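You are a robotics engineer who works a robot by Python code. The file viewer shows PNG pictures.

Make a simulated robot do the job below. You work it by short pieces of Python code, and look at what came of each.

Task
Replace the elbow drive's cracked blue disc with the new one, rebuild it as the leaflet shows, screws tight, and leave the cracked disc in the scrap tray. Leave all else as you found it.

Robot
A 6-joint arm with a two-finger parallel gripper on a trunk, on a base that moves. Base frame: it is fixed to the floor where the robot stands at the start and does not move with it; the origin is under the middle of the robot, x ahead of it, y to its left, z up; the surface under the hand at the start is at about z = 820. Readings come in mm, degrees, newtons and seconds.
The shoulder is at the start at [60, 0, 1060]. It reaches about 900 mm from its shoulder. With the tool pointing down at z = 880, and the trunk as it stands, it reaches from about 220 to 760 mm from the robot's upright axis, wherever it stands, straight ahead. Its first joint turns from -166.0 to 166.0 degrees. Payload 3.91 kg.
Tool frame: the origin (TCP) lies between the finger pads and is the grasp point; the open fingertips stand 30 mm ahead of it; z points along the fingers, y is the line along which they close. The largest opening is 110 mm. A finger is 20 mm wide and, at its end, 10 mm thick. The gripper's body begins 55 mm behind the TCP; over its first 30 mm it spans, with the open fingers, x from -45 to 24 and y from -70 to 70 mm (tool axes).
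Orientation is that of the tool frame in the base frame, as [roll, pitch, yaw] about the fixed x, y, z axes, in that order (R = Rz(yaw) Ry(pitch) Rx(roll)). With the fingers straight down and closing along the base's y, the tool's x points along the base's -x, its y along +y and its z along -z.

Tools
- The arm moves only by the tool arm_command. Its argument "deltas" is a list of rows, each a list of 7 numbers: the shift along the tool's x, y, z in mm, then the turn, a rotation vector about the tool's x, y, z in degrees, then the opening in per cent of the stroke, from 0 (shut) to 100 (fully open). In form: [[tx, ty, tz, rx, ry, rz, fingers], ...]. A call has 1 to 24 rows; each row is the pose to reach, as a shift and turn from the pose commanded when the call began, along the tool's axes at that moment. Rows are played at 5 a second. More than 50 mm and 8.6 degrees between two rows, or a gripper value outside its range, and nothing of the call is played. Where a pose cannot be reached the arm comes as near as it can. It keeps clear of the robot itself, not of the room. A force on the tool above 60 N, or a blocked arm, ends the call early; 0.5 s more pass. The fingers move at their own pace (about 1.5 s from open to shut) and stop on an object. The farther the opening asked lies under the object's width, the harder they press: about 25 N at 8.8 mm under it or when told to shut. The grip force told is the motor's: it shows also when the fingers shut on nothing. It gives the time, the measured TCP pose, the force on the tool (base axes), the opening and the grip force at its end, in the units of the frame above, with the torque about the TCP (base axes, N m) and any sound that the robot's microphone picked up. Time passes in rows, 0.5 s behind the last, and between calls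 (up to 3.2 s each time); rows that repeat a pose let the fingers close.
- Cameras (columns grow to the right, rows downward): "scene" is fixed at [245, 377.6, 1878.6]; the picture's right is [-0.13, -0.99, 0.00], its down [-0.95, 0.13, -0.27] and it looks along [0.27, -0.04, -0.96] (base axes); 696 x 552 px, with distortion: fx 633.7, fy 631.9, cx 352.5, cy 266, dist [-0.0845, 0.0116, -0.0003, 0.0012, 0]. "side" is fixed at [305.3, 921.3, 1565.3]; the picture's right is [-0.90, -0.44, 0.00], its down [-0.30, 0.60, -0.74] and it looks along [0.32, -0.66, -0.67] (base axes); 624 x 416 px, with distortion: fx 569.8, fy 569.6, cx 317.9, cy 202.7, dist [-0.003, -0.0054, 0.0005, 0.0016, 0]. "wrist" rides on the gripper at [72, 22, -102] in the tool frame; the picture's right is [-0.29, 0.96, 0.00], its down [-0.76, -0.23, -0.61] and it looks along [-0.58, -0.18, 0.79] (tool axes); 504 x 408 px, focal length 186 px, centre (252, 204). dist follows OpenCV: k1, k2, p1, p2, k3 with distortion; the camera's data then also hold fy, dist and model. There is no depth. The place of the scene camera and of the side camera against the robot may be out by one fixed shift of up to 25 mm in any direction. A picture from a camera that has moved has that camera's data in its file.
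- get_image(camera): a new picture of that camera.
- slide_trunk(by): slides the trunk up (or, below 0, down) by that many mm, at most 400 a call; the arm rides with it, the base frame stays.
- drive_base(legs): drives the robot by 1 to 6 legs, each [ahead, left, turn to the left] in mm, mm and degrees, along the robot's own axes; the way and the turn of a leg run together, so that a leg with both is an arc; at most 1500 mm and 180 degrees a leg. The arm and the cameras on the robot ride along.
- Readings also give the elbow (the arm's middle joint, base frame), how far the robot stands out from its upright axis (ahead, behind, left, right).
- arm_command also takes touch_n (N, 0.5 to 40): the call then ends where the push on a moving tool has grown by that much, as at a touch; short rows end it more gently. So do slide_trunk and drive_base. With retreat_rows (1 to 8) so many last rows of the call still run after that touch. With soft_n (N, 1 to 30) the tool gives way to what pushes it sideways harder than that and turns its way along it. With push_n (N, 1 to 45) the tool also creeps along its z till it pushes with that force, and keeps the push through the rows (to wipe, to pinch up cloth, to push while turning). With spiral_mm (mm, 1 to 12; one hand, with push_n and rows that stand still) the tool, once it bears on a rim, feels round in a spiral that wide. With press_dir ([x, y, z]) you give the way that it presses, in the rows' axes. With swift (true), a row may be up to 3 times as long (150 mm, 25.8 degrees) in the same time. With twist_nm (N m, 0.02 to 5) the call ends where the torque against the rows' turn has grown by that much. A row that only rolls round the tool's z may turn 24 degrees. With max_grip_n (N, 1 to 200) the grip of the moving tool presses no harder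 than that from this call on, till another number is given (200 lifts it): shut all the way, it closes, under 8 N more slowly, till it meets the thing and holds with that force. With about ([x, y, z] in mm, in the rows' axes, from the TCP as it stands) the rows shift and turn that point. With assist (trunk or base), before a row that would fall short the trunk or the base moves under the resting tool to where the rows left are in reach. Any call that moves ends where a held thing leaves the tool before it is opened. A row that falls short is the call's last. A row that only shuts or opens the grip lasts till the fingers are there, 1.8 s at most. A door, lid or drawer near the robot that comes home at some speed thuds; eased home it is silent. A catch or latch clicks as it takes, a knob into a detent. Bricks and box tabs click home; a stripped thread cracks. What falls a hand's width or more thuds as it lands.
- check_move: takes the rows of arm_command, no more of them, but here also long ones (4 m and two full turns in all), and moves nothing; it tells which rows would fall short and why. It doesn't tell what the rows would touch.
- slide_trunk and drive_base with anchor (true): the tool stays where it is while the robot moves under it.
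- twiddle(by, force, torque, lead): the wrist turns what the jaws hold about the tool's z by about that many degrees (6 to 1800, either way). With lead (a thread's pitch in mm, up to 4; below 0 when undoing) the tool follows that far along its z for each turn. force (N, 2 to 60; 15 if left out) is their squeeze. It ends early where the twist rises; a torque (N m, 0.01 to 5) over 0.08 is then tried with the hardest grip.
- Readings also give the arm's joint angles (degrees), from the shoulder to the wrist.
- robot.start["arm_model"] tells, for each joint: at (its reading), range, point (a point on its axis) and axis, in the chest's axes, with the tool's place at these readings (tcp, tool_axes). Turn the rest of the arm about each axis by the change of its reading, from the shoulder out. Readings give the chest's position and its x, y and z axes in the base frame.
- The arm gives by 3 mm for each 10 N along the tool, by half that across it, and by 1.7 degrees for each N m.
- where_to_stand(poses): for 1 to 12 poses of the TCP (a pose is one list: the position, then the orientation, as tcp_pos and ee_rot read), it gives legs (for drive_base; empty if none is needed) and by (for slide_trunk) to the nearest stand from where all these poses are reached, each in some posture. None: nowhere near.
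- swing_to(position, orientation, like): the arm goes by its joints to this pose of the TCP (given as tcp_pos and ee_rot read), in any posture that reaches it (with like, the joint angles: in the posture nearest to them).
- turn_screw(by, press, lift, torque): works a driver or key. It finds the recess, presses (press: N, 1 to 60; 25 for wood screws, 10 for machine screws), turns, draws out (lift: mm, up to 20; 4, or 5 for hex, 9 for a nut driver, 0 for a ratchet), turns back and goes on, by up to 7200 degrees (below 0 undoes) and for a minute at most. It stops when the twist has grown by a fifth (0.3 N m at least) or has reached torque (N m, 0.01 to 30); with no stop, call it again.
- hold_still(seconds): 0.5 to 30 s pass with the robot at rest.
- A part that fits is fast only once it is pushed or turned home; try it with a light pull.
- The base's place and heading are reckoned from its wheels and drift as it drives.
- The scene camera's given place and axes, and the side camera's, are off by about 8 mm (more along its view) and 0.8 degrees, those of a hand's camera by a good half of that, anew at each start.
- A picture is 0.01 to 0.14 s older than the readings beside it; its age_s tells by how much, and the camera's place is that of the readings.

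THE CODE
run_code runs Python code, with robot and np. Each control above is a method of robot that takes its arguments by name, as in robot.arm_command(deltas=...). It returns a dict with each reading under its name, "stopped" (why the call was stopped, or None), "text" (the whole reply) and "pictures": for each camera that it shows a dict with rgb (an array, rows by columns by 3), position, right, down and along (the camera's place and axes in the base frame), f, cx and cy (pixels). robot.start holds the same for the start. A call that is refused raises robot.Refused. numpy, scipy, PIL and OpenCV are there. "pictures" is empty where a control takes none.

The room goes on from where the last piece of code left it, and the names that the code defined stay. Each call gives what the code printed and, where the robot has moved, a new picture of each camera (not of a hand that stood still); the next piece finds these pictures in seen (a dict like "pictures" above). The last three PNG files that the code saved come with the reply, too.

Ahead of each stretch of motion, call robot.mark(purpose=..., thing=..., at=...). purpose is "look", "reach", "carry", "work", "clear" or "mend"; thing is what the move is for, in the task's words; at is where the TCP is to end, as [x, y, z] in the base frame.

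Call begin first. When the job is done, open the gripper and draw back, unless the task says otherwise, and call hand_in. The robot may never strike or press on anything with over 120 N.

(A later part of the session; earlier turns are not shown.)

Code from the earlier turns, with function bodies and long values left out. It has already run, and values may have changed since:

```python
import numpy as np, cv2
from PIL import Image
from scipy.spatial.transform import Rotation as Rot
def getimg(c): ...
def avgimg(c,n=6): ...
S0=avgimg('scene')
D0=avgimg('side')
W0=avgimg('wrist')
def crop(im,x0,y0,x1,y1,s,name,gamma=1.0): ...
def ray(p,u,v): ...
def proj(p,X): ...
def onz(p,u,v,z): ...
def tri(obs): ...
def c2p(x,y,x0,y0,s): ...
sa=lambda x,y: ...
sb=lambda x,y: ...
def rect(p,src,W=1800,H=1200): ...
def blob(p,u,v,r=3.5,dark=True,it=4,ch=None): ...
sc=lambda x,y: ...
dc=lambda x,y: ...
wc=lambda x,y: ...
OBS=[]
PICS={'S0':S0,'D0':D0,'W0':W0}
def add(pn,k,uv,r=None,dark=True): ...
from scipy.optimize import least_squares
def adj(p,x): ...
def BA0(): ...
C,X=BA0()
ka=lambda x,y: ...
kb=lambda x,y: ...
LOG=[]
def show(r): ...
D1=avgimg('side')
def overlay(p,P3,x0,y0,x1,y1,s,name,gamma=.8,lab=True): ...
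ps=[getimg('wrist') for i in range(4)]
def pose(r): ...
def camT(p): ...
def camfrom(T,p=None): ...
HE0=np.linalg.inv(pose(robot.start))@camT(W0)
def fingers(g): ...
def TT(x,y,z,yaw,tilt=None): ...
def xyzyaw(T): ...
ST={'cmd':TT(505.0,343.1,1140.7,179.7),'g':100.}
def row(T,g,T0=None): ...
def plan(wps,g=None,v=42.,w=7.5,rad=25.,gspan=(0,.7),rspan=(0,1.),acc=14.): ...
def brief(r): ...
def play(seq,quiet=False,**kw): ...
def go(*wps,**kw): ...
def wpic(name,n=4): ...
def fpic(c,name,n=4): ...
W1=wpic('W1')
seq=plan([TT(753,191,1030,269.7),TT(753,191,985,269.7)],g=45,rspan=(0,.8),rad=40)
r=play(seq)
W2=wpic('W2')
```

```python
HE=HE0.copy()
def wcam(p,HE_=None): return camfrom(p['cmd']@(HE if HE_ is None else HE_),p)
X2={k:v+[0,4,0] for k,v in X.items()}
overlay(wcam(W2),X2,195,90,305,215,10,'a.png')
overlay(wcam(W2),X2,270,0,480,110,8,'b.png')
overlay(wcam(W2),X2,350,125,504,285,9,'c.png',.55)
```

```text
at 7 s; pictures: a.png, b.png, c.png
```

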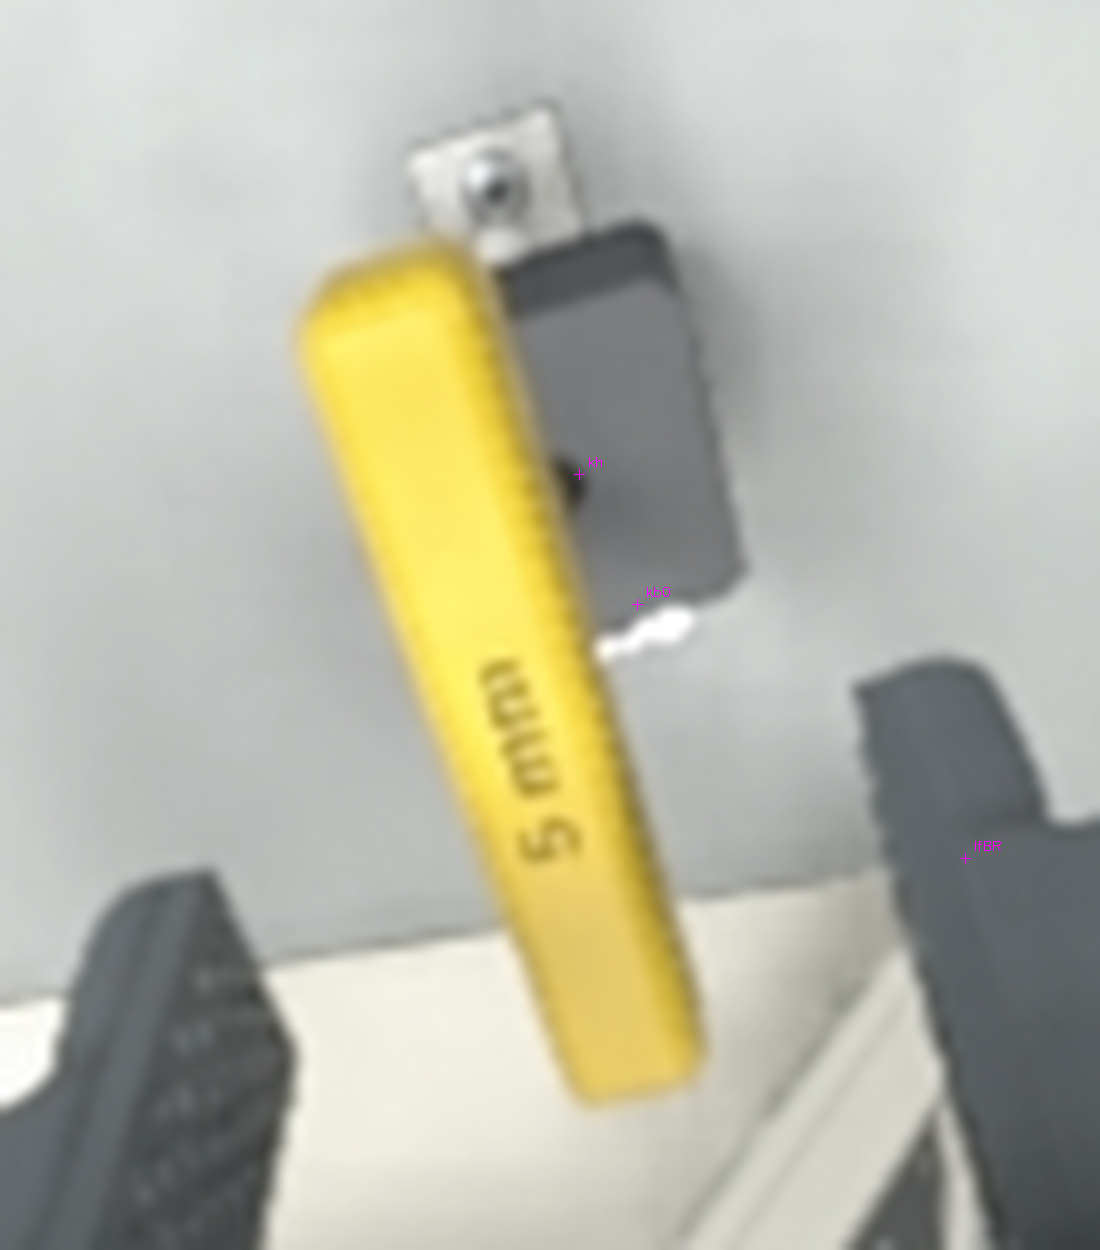

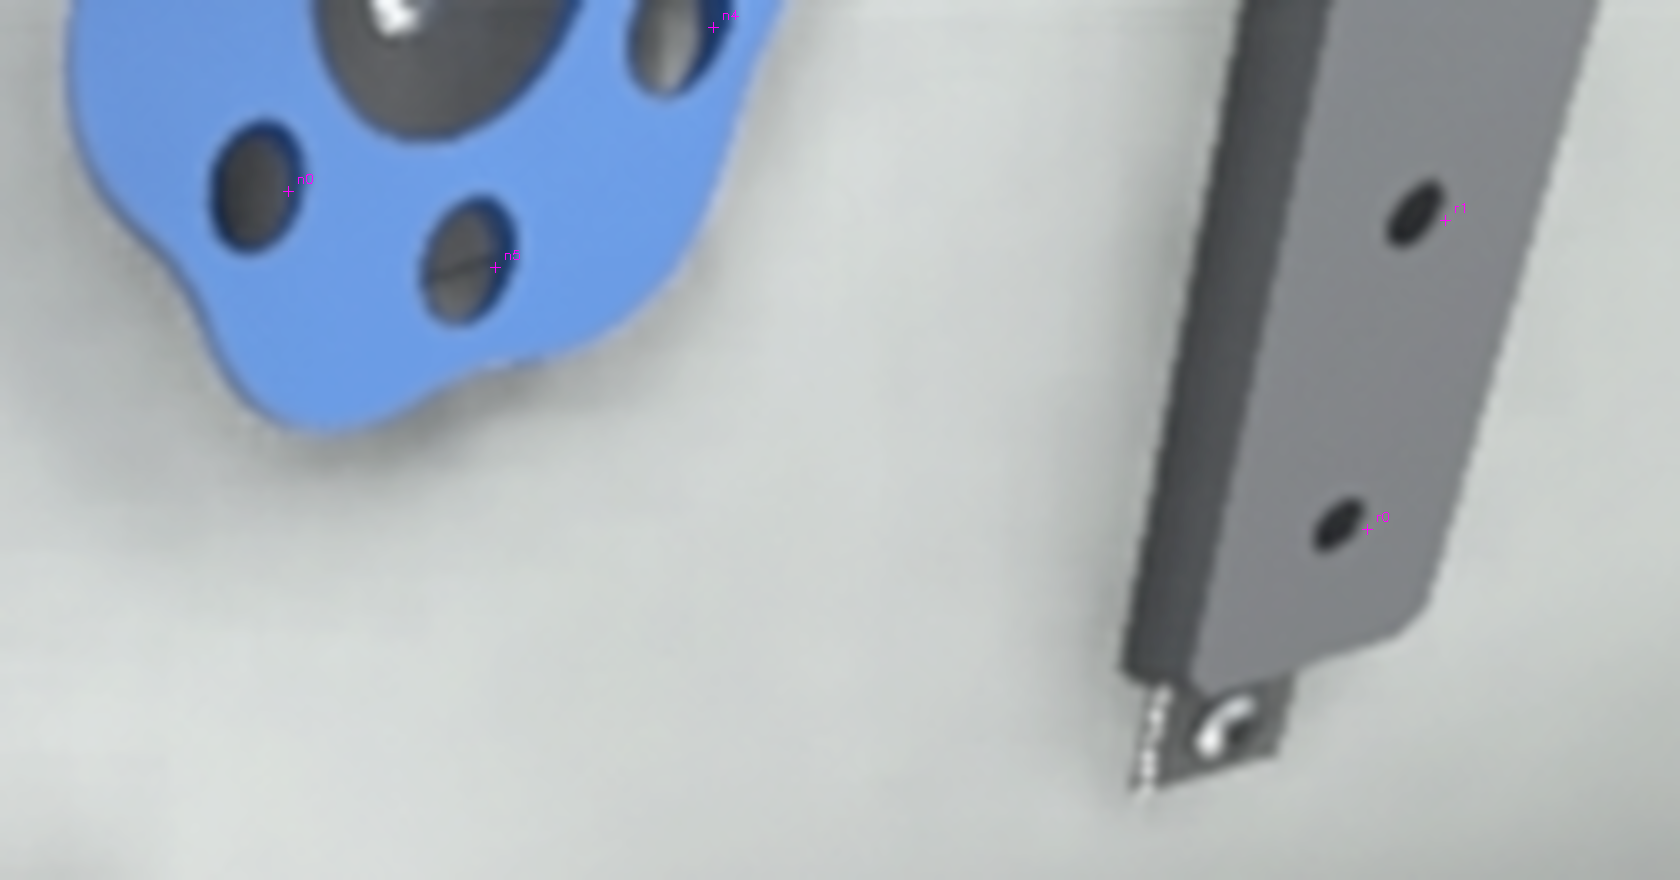

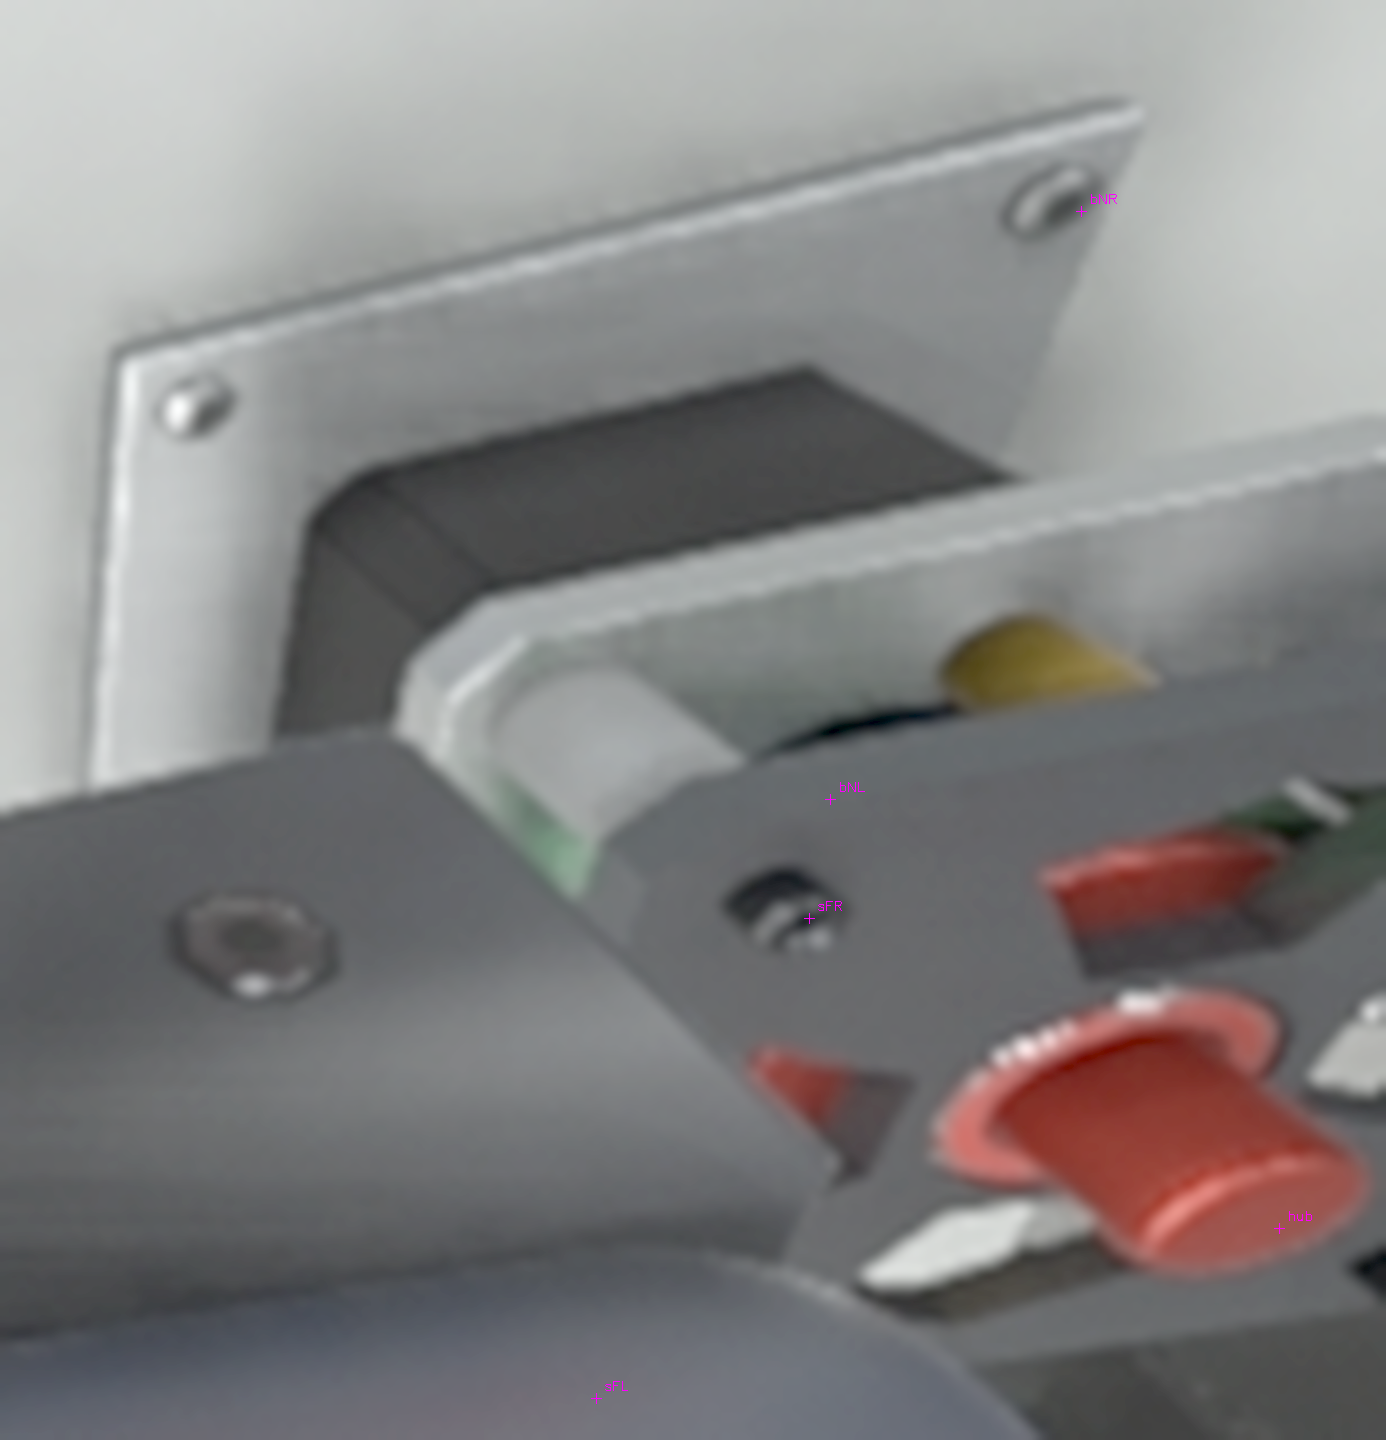

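```python
a1=lambda x,y:c2p(x,y,200,50,10); b1=lambda x,y:c2p(x,y,70,90,8)
for k,w in {'sNR':(255,614),'sNL':(990,372),'sFL':(1080,1088),'sFR':(474,1248)}.items(): add('W1',k,a1(*w),4.3)
add('W1','hub',a1(708,904))
for i,w in enumerate([(944,474),(844,506),(746,536),(651,566)]): add('W1','r%d'%i,b1(*w),2.6)
add('W1','rest',b1(562,936)); add('W1','lk0',b1(403,482)); add('W1','lk1',b1(139,121)); add('W1','rb0',b1(1037,432)); add('W1','lfBR',b1(1462,862)); add('W1','kh',b1(1256,1056))
add('S0','rb0',sc(625,644))
a2=lambda x,y:c2p(x,y,195,90,10); b2=lambda x,y:c2p(x,y,270,0,8); c2=lambda x,y:c2p(x,y,350,125,9)
add('W2','kb1',a2(497,189)); add('S0','kb1',ka(637,597)); add('W2','kh',a2(556,490))
add('W2','r0',b2(1339,525),5.5); add('W2','r1',b2(1415,214),6); add('W2','n0',b2(256,187)); add('W2','n5',b2(468,260)); add('W2','rb0',b2(1229,727))
add('W2','bNR',c2(1053,203)); add('W2','bFR',c2(197,407)); add('W2','sFR',c2(787,911)); add('W2','hub',c2(1255,1211))
FOBS=[(109.8,1,1,c2p(213,170,300,130,10)),(109.8,-1,1,c2p(233,403,300,130,10)),(109.8,1,-1,c2p(742,165,110,170,10)),(109.8,-1,-1,c2p(838,343,110,170,10)),
      (50.2,1,1,a2(853,686)),(50.2,1,-1,a2(213,872)),(50.2,-1,-1,a2(297,1055))]
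def dT(x):
    T=np.eye(4); T[:3,3]=x[:3]; T[:3,:3]=Rot.from_rotvec(np.radians(x[3:6])).as_matrix(); return T
W0['cmd']=TT(396.1,37.2,1140.8,179.9)
GROUPS=[['sFL','sFR','sNR','sNL'],['r0','r1','r2','r3'],['n%d'%i for i in range(6)],['bNL','bNR','bFR']]
def BA(verbose=True,extra=None):
    global HE,C,X,PE
    names=sorted({k for _,k,_,_ in OBS if sum(o[1]==k for o in OBS)>1})
    wn=sorted({pn for pn,_,_,_ in OBS if pn[0]=='W'})
    def cam0(pn): return C[pn[0]+'0'] if pn[0] in'SD' else wcam(PICS[pn])
    X0=np.array([X[k] if k in X else tri([(cam0(pn),u,v) for pn,kk,u,v in OBS if kk==k])[0] for k in names])
    n0=24+6*len(wn)
    def un(x):
        Cc={'S0':adj(S0,x[:6]),'D0':adj(D0,x[6:12])}
        for c in('S0','D0'): Cc[c]['position']=Cc[c]['position']+x[18:21]
        H=HE0@dT(x[12:18])
        for i,pn in enumerate(wn): Cc[pn]=camfrom(PICS[pn]['cmd']@dT(x[24+6*i:30+6*i])@H)
        return Cc,dict(zip(names,x[n0:].reshape(-1,3))),H
    grp={}
    for pn,k,u,v in OBS:
        if k in names: grp.setdefault(pn if pn[0]=='W' else pn[0]+'0',[]).append((k,u,v))
    def f(x):
        Cc,Xx,H=un(x); r=[]
        for pn,l in grp.items(): r+=list(((proj(Cc[pn],[Xx[k] for k,_,_ in l])-[(u,v) for _,u,v in l])/(.25 if pn[0]!='W' else .35)).ravel())
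        hc=camfrom(H)
        for g,sx,sy,uv in FOBS: r+=list((proj(hc,[sx*(9.5+x[21]),sy*(g/2+x[23]),30+x[22]])[0]-uv)/.4)
        r+=list(x[:12]/np.array([4,4,7,.5,.5,.5]*2))+list(x[12:18]/[2.5,2.5,3,.3,.3,.3])+list(x[18:21]/12)+list(x[21:24]/[1,.5,.5])
        for i,pn in enumerate(wn): r+=list(x[24+6*i:30+6*i]/([5,5,.5,.07,.07,.4] if pn=='W0' else [.4,.4,.4,.08,.08,.1]))
        for g in GROUPS:
            z=np.array([Xx[k][2] for k in g if k in Xx]); r+=list((z-z.mean())/.15)
        if extra: r+=list(extra(Xx))
        return np.array(r)
    s=least_squares(f,np.r_[np.zeros(n0),X0.ravel()],loss='soft_l1')
    C,Xn,HE=un(s.x); X.update(Xn); PE={pn:s.x[24+6*i:30+6*i] for i,pn in enumerate(wn)}
    if verbose:
        print('rms',np.sqrt(np.mean(s.fun**2)),'fixed',s.x[:12],'shift',s.x[18:21],'he',s.x[12:18],'pad',s.x[21:24]); print('HE pos',HE[:3,3])
        for pn in wn: print(pn,PE[pn])
        for pn,l in grp.items():
            e=proj(C[pn],[X[k] for k,_,_ in l])-[(u,v) for _,u,v in l]
            print(pn,[(k,np.round(ee,1).tolist()) for (k,_,_),ee in zip(l,e) if np.abs(ee).max()>.6])
BA()
for k in X: print(k,X[k])
for a,b in [((495,217),(367,268)),((158,257),(212,430)),((830,177),(522,105))]:
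    print(tri([(C['S0'],*ka(*a)),(C['D0'],*kb(*b))]))
def box(c,sz,yaw):
    R=Rot.from_euler('z',yaw,degrees=True).as_matrix(); h=np.array(sz)/2
    q=np.array([[1,1],[1,-1],[-1,-1],[-1,1],[1,1]])
    d={'top':c+(np.c_[q,np.ones(5)]*h)@R.T,'bot':c+(np.c_[q,-np.ones(5)]*h)@R.T}
    return d
kt=tri([(C['S0'],*ka(495,217)),(C['D0'],*kb(367,268))])[0]
overlay(C['W2'],box(kt-[0,0,9],[14,84,18],-.4),195,90,305,215,10,'a.png')
```

```text
rms 0.5842587217525964 fixed [ 0.892 -1.132 -4.252  0.689 -0.735  0.627 -0.787  1.895  0.877  0.     0.038 -0.122] shift [10.581  2.083 -0.166] he [ 0.904  0.384  1.772 -0.026 -0.089  0.399] pad [-0.013 -0.025  0.814]
HE pos [  70.418   22.468 -100.825]
W0 [-0.842  4.086  0.128  0.027 -0.002 -0.186]
W1 [ 0.082 -0.038  0.043  0.017  0.022  0.041]
W2 [-0.015 -0.067 -0.129 -0.057 -0.023 -0.024]
S0 []
D0 []
W0 [('n0', [0.2, 0.8])]
W1 [('lfBR', [-1.0, -0.3])]
W2 []
bNL [471.291 428.112 829.857]
bNR [469.237 302.697 829.842]
hub [532.1   364.626 960.936]
kb0 [754.524 220.32  824.25 ]
kh [753.912 191.563 855.493]
lfBL [771.877 691.035 824.389]
lfBR [716.067 276.743 823.311]
lfTR [ 862.609  257.854 1085.533]
lk0 [497.702  26.99  821.895]
lk1 [400.784  29.813 822.023]
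n0 [676.494 107.339 844.27 ]
n1 [676.46   79.49  844.262]
n2 [652.298  66.215 844.254]
n3 [628.752  80.566 844.268]
n4 [629.125 108.193 844.262]
n5 [653.241 121.309 844.277]
r0 [539.714 183.433 835.712]
r1 [539.272 151.636 835.708]
r2 [538.838 119.619 835.685]
r3 [538.481  87.723 835.69 ]
rb1 [537.177  61.718 825.035]
rest [651.464 -36.213 823.692]
sFL [586.822 417.448 944.498]
sFR [584.686 310.365 944.517]
sNL [479.205 418.907 944.433]
sNR [477.366 311.887 944.435]
bFR [594.672 300.488 829.821]
kb1 [752.841 162.963 825.38 ]
rb0 [539.919 209.165 824.251]
(array([756.873, 191.715, 928.215]), [0.04, 0.04])
(array([756.582, 232.981, 929.896]), [0.13, 0.13])
(array([755.736, 150.952, 929.013]), [0.25, 0.25])
Traceback (most recent call last):
  File "code11", line 62, in <module>
    overlay(C['W2'],box(kt-[0,0,9],[14,84,18],-.4),195,90,305,215,10,'a.png')
    ~~~~~~~^^^^^^^^^^^^^^^^^^^^^^^^^^^^^^^^^^^^^^^^^^^^^^^^^^^^^^^^^^^^^^^^^^
  File "code7", line 6, in overlay
    a=cv2.resize(p['rgb'][y0:y1,x0:x1],None,fx=s,fy=s,interpolation=cv2.INTER_LANCZOS4)
                 ~^^^^^^^
KeyError: 'rgb'
at 7 s; pictures: none, as the robot has not moved
```

```python
def cam(pn):
    p=PICS[pn]
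    q=dict(C[pn]) if pn in C else (dict(C[pn[0]+'0']) if pn[0] in 'SD' else wcam(p))
    q['rgb']=p['rgb']; return q
d=box(np.array([756.0,191.7,920.3]),[14,84,18],-.6)
overlay(cam('W2'),d,195,90,305,215,10,'a.png')
overlay(cam('D0'),d,252,128,308,210,14,'b.png')
T=ST['cmd']
d={k:(np.array(v)@T[:3,:3].T+T[:3,3]) for k,v in fingers(51.8).items()}
overlay(cam('D2'),d,235,55,325,175,10,'c.png',.6)
```

```text
at 7 s; pictures: a.png, b.png, c.png
```

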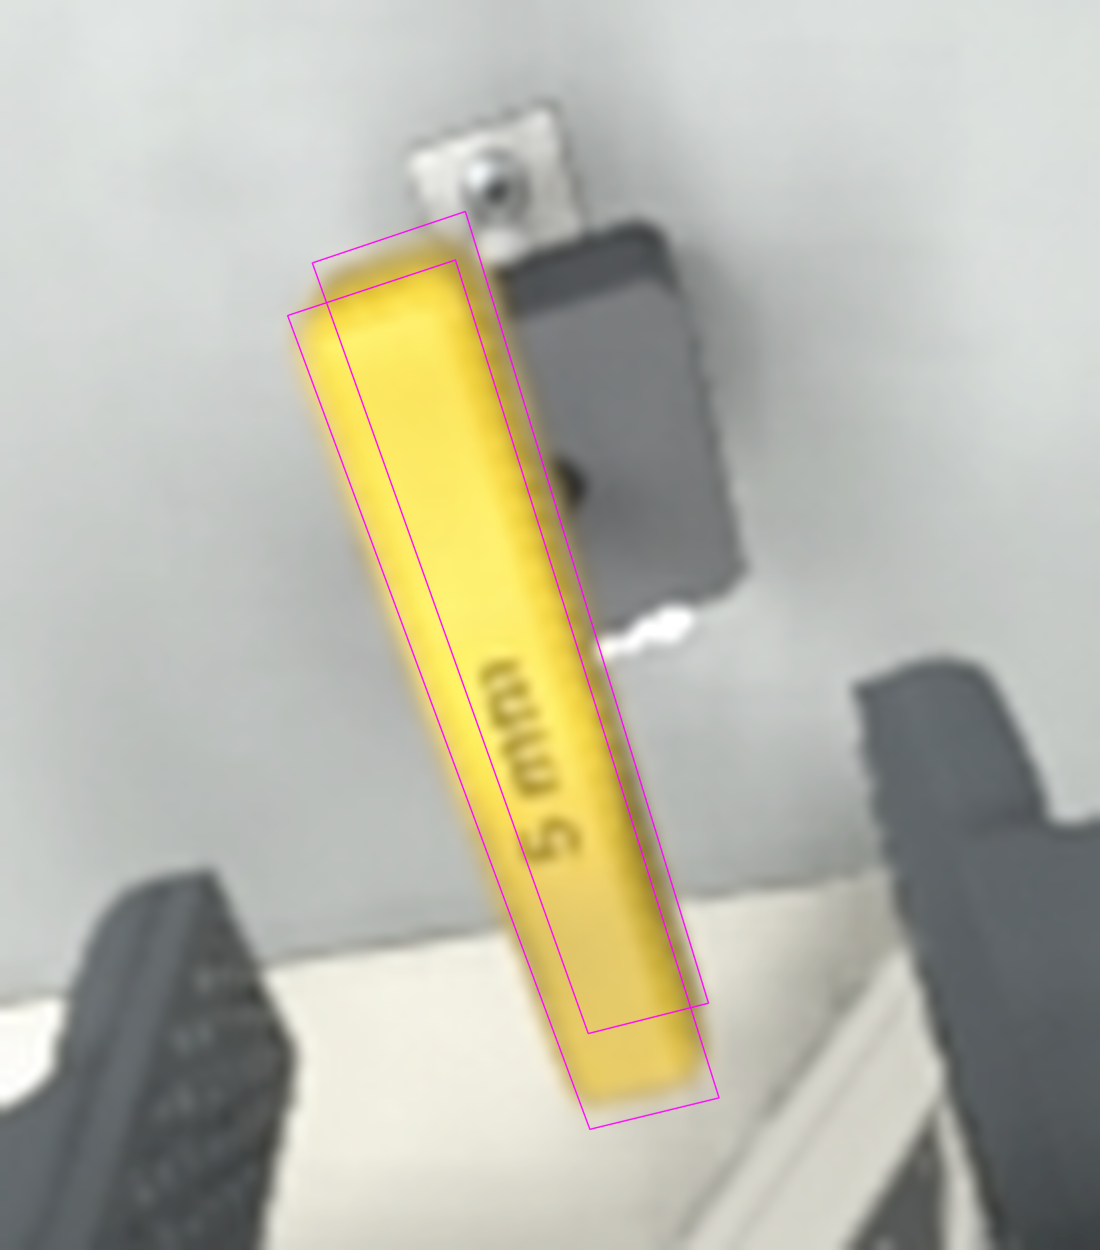

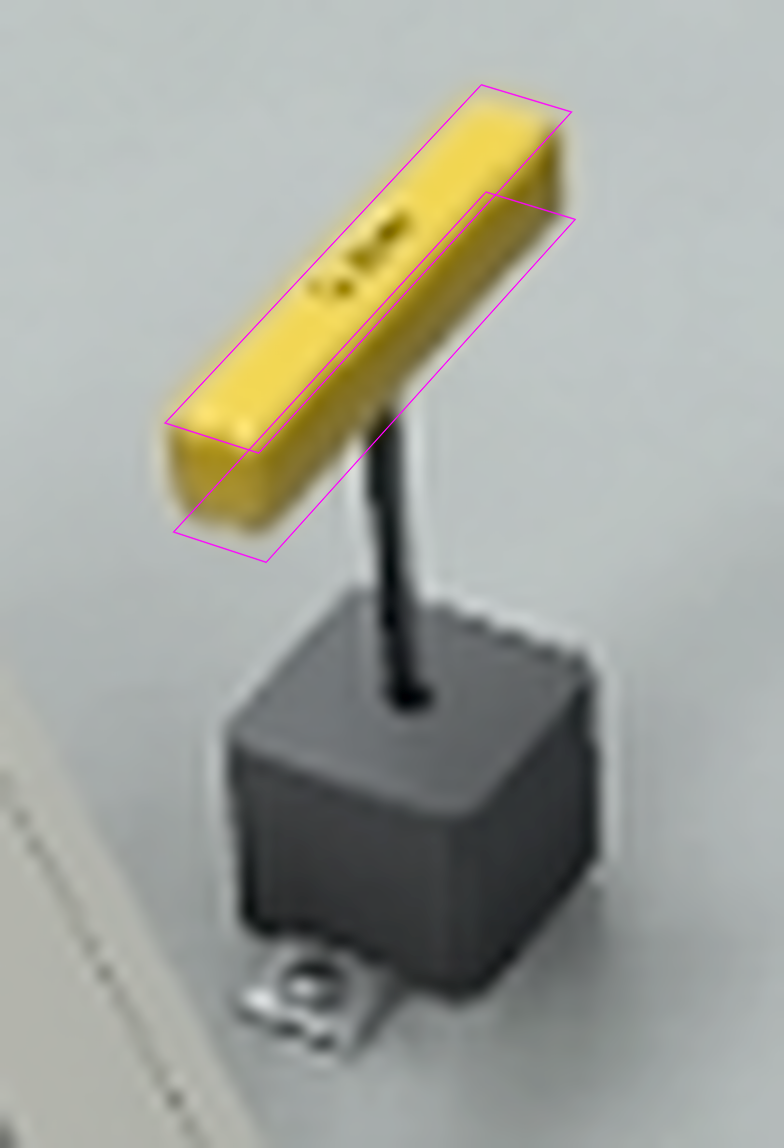

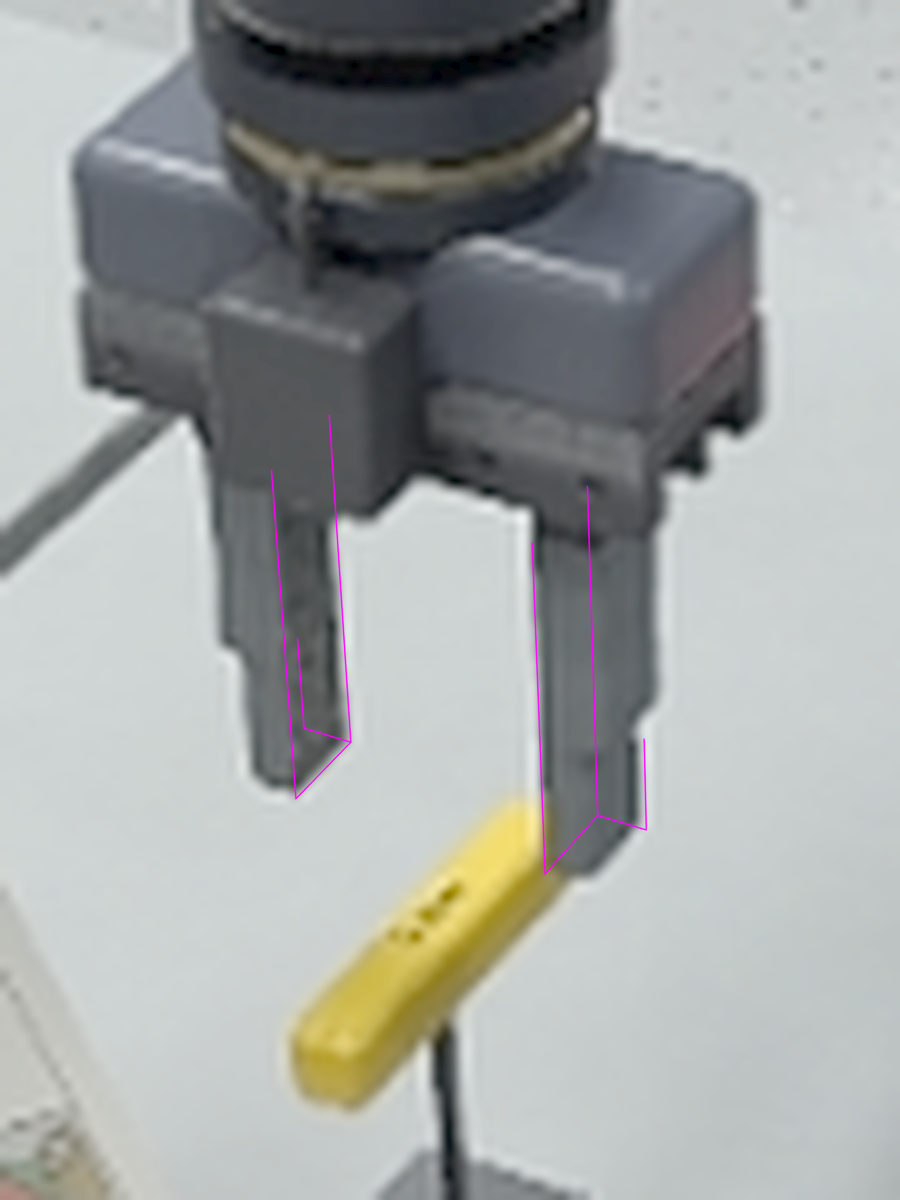

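```python
def grip(g,n=1,**kw):
    return play([(ST['cmd'],g)]*n,**kw)
KEY=TT(754.4,191.6,921,269.4)
robot.mark(purpose='reach',thing='T-key',at=[754.4,191.6,921])
seq=plan([KEY],g=28,acc=9,rspan=(0,.6))+[(KEY,0.)]*2
r=play(seq)
W3=wpic('W3')
```

```text
t: 9.4 | tcp_pos: [754.8, 192.2, 921.5] | ee_rot: [-180.0, 0.0, -90.6] | force: [-0.3, -0.7, 0.2] | mean force: [0.43, 0.13, -0.28] | wrist_torque: [0.01, -0.02, 0.01] | finger_gap: 15.2 | finger_force: 25.4 | stopped: None
W3 cmd [754.4 191.6 921.  269.4   0.    0. ] 
  read-cmd [ 0.4  0.6  0.5  0.  -0.  -0. ] cam-cmd [-0.377 -0.129  1.44  -0.246  0.002 -0.091]
at 9 s; pictures: scene, wrist, side
```

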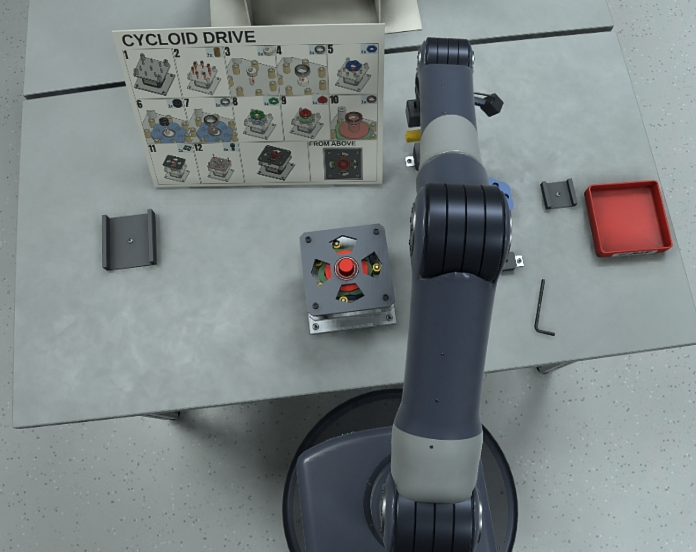

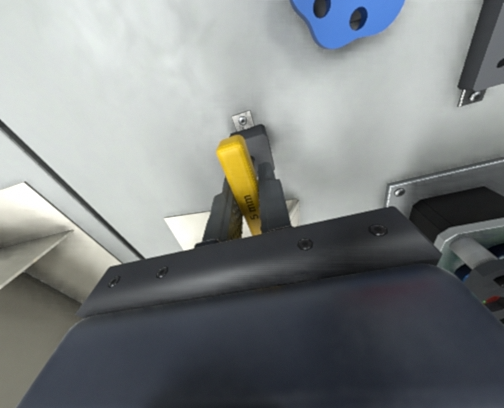

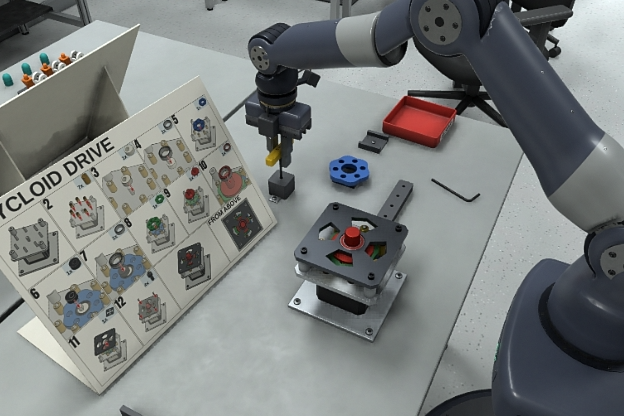

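```python
robot.mark(purpose='carry',thing='T-key to the first cover screw',at=[584.7,310.4,1062])
r=go(TT(754.4,191.6,1010,0),TT(680,245,1072,0),TT(584.7,310.4,1064,180),rspan=(.22,1),rad=35,acc=11)
W4=wpic('W4'); D4=fpic('side','D4')
T=ST['cmd']
d={'axis':[(T@[0,0,z,1])[:3] for z in(30,110)],**{'t%d'%z:(T@[0,0,z,1])[:3] for z in(80,90,100)},**{k:X[k] for k in('sFR','sFL','sNR','sNL','hub')}}
overlay(cam('W4'),d,225,110,305,190,14,'a.png',.6)
overlay(cam('D4'),d,305,150,365,225,16,'b.png',.6)
overlay(cam('W4'),d,200,0,420,200,6,'c.png',.7)
```

```text
t: 14.2 | tcp_pos: [584.9, 309.5, 1064.3] | ee_rot: [-179.8, -0.1, 179.9] | force: [-0.9, 0.5, -1.1] | wrist_torque: [0.01, -0.02, 0.0] | finger_gap: 15.2 | finger_force: 24.6 | stopped: None
W4 cmd [ 584.7  310.4 1064.   180.     0.    -0. ] 
  read-cmd [ 0.2 -0.9  0.3 -0.1 -0.2  0.1] cam-cmd [-0.85  -2.364  2.117 -0.203 -0.173  0.04 ]
at 14 s; pictures: scene, wrist, side, a.png, b.png, c.png
```

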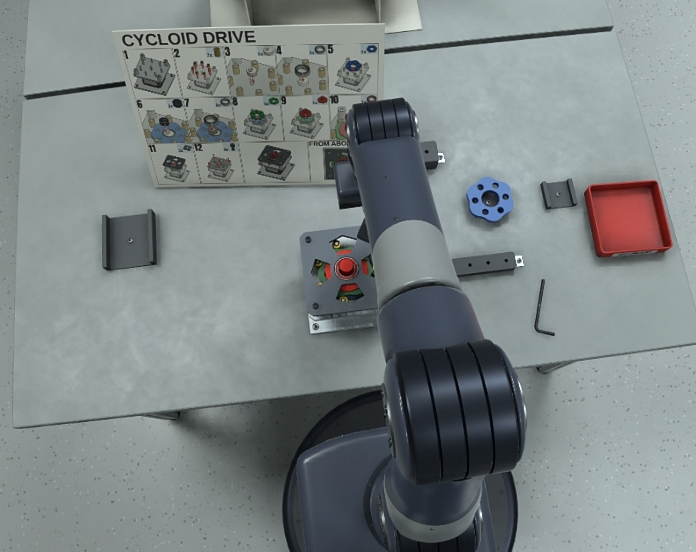

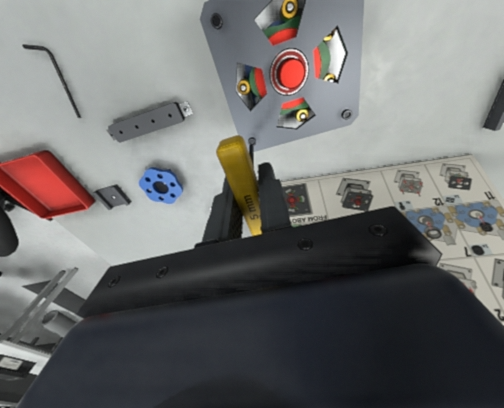

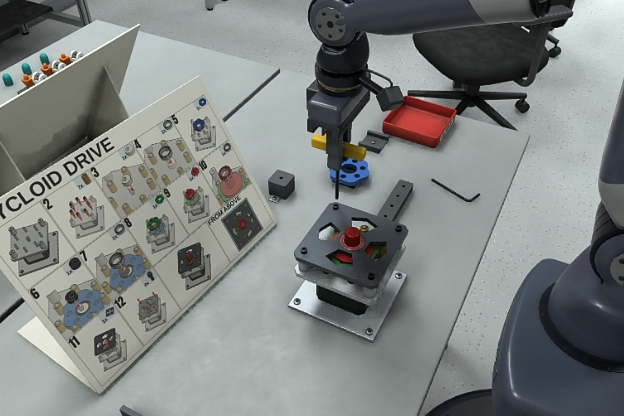

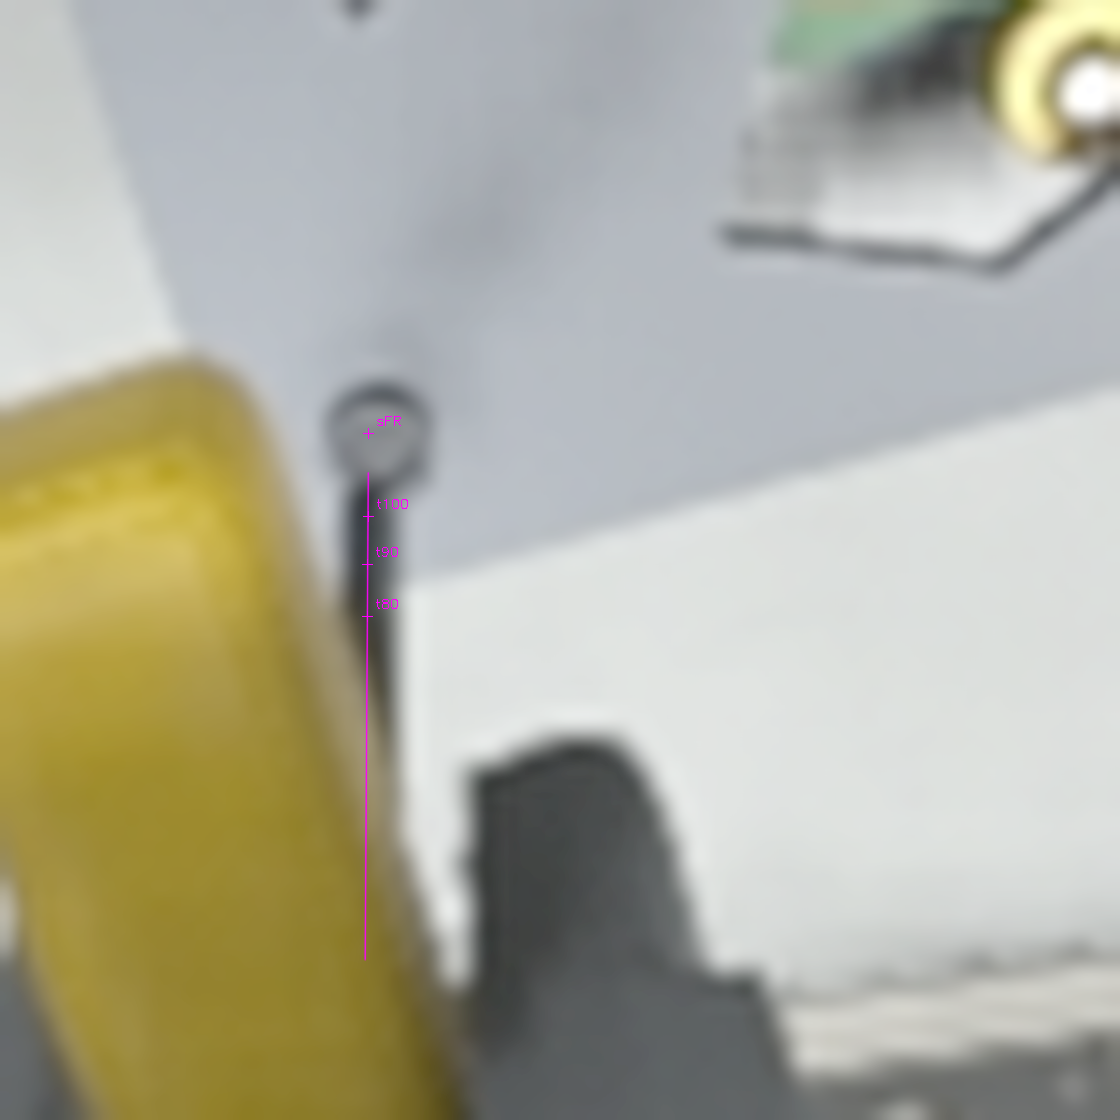

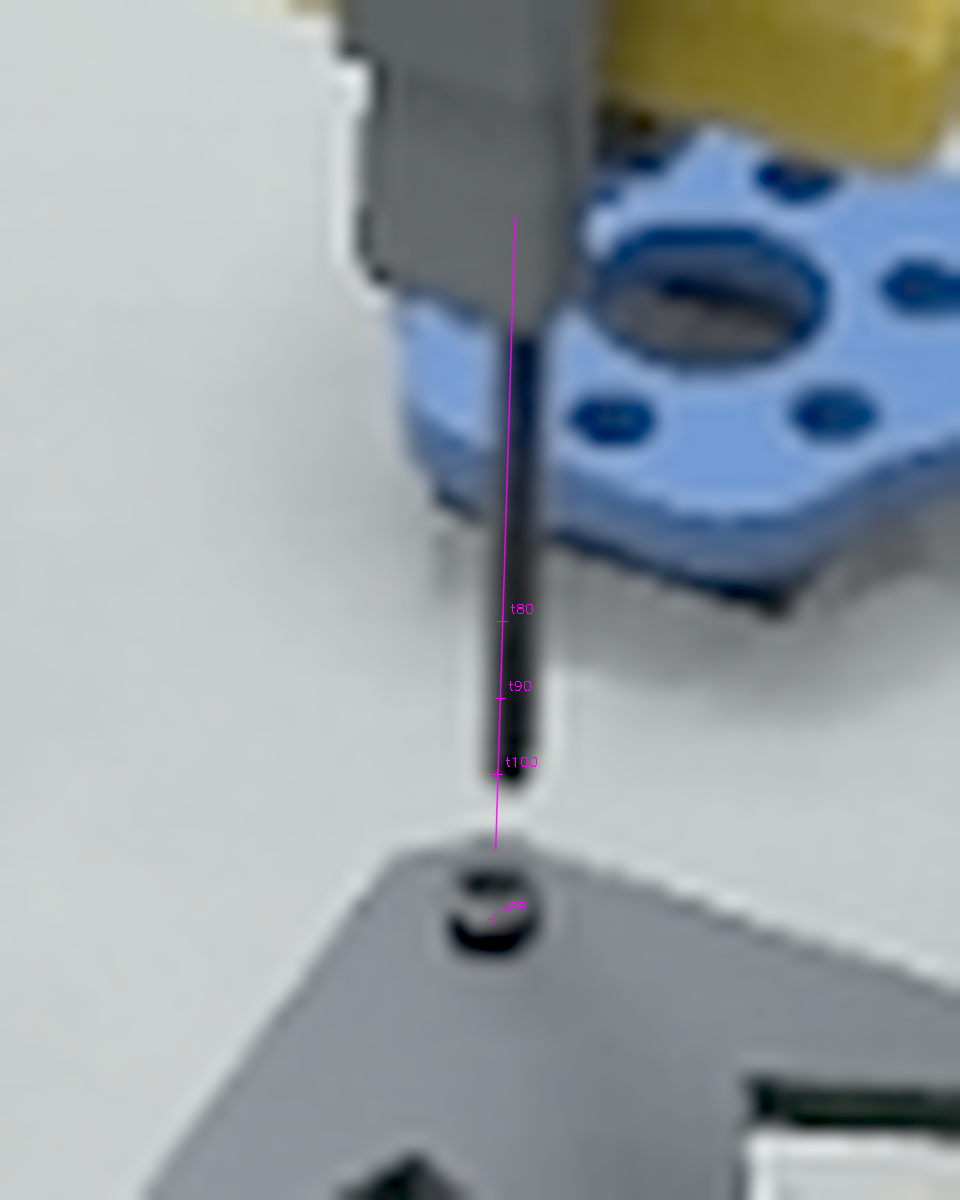

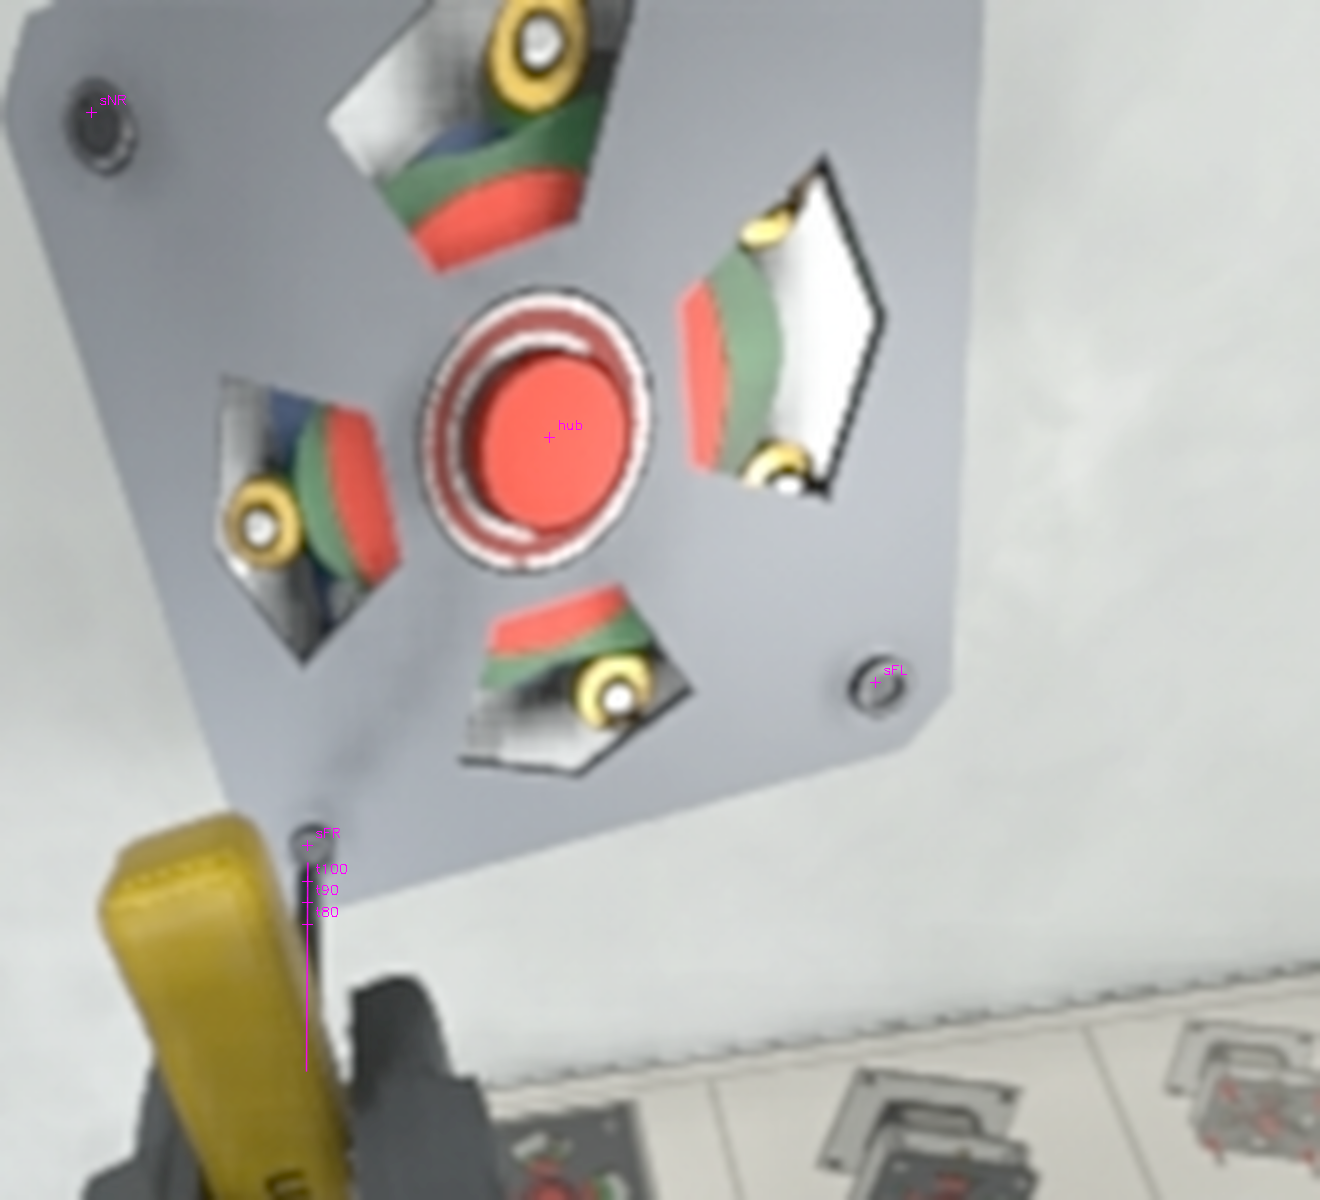

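```python
c4=lambda x,y:c2p(x,y,200,0,6)
add('W4','sNR',c4(102,126)); add('W4','sFL',c4(879,685)); add('W4','sFR',c2p(379,436,225,110,14)); add('W4','hub',c4(554,440))
q=cam('W4')
for k,r_ in [('r0',3),('r1',3),('r2',3),('r3',2.8)]: add('W4',k,proj(q,X[k])[0]+[.6,0],r_)
add('W4','rest',proj(q,X['rest'])[0]+[.4,0],2.5,dark=False)
for i in range(6): add('W4','n%d'%i,proj(q,X['n%d'%i])[0]+[.5,0],3.2)
FOBS.append((15.2,1,1,c2p(468,768,225,110,14)))
BA()
for k in ['sFR','sFL','sNL','sNR','hub','r0','r1','r2','r3']: print(k,X[k])
# key tip from side + wrist
Tt=ST['cmd']@dT(PE['W4'])
o,r_=ray(cam('D4'),*c2p(512,772,305,150,16))
for y in (309,309.5,310,310.5,311):
    P_=o+r_*(y-o[1])/r_[1]; print(P_,(np.linalg.inv(Tt)@np.r_[P_,1])[:3],(proj(cam('W4'),P_)[0]-[225,110]+.5)*14-.5)
overlay(cam('W4'),X,90,90,210,215,10,'a.png')
```

```text
rms 0.5957820133075612 fixed [ 0.688 -0.921 -4.808  0.712 -0.649  0.631 -0.93   1.801  1.259  0.036  0.071 -0.135] shift [10.437  3.603  0.027] he [ 1.097  0.575  0.907 -0.009 -0.182  0.367] pad [ 0.039 -0.004  1.094]
HE pos [  70.72    22.76  -101.628]
W0 [-0.984  4.127  0.117  0.019 -0.005 -0.191]
W1 [-0.112  0.162  0.213 -0.047 -0.007  0.008]
W2 [-0.096 -0.202  0.02  -0.035 -0.029 -0.016]
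W4 [ 0.469 -0.358 -0.393  0.116  0.046  0.028]
S0 []
D0 []
W0 [('n0', [0.1, 0.8])]
W1 [('lfBR', [-1.0, -0.4])]
W2 []
W4 []
sFR [584.657 310.484 944.411]
sFL [586.924 417.725 944.356]
sNL [479.13  419.251 944.302]
sNR [477.58  312.098 944.289]
hub [531.934 364.883 960.838]
r0 [539.713 183.269 835.531]
r1 [539.216 151.429 835.528]
r2 [538.815 119.411 835.501]
r3 [538.428  87.493 835.506]
[583.907 309.    963.256] [  0.242  -0.837 101.138] [358.909 513.056]
[583.69  309.5   963.743] [  0.459  -0.338 100.651] [364.072 510.856]
[583.474 310.    964.229] [  0.677   0.161 100.164] [369.266 508.644]
[583.257 310.5   964.716] [ 0.894  0.659 99.676] [374.491 506.418]
[583.04  311.    965.202] [ 1.112  1.158 99.189] [379.747 504.179]
at 14 s; pictures: a.png
```

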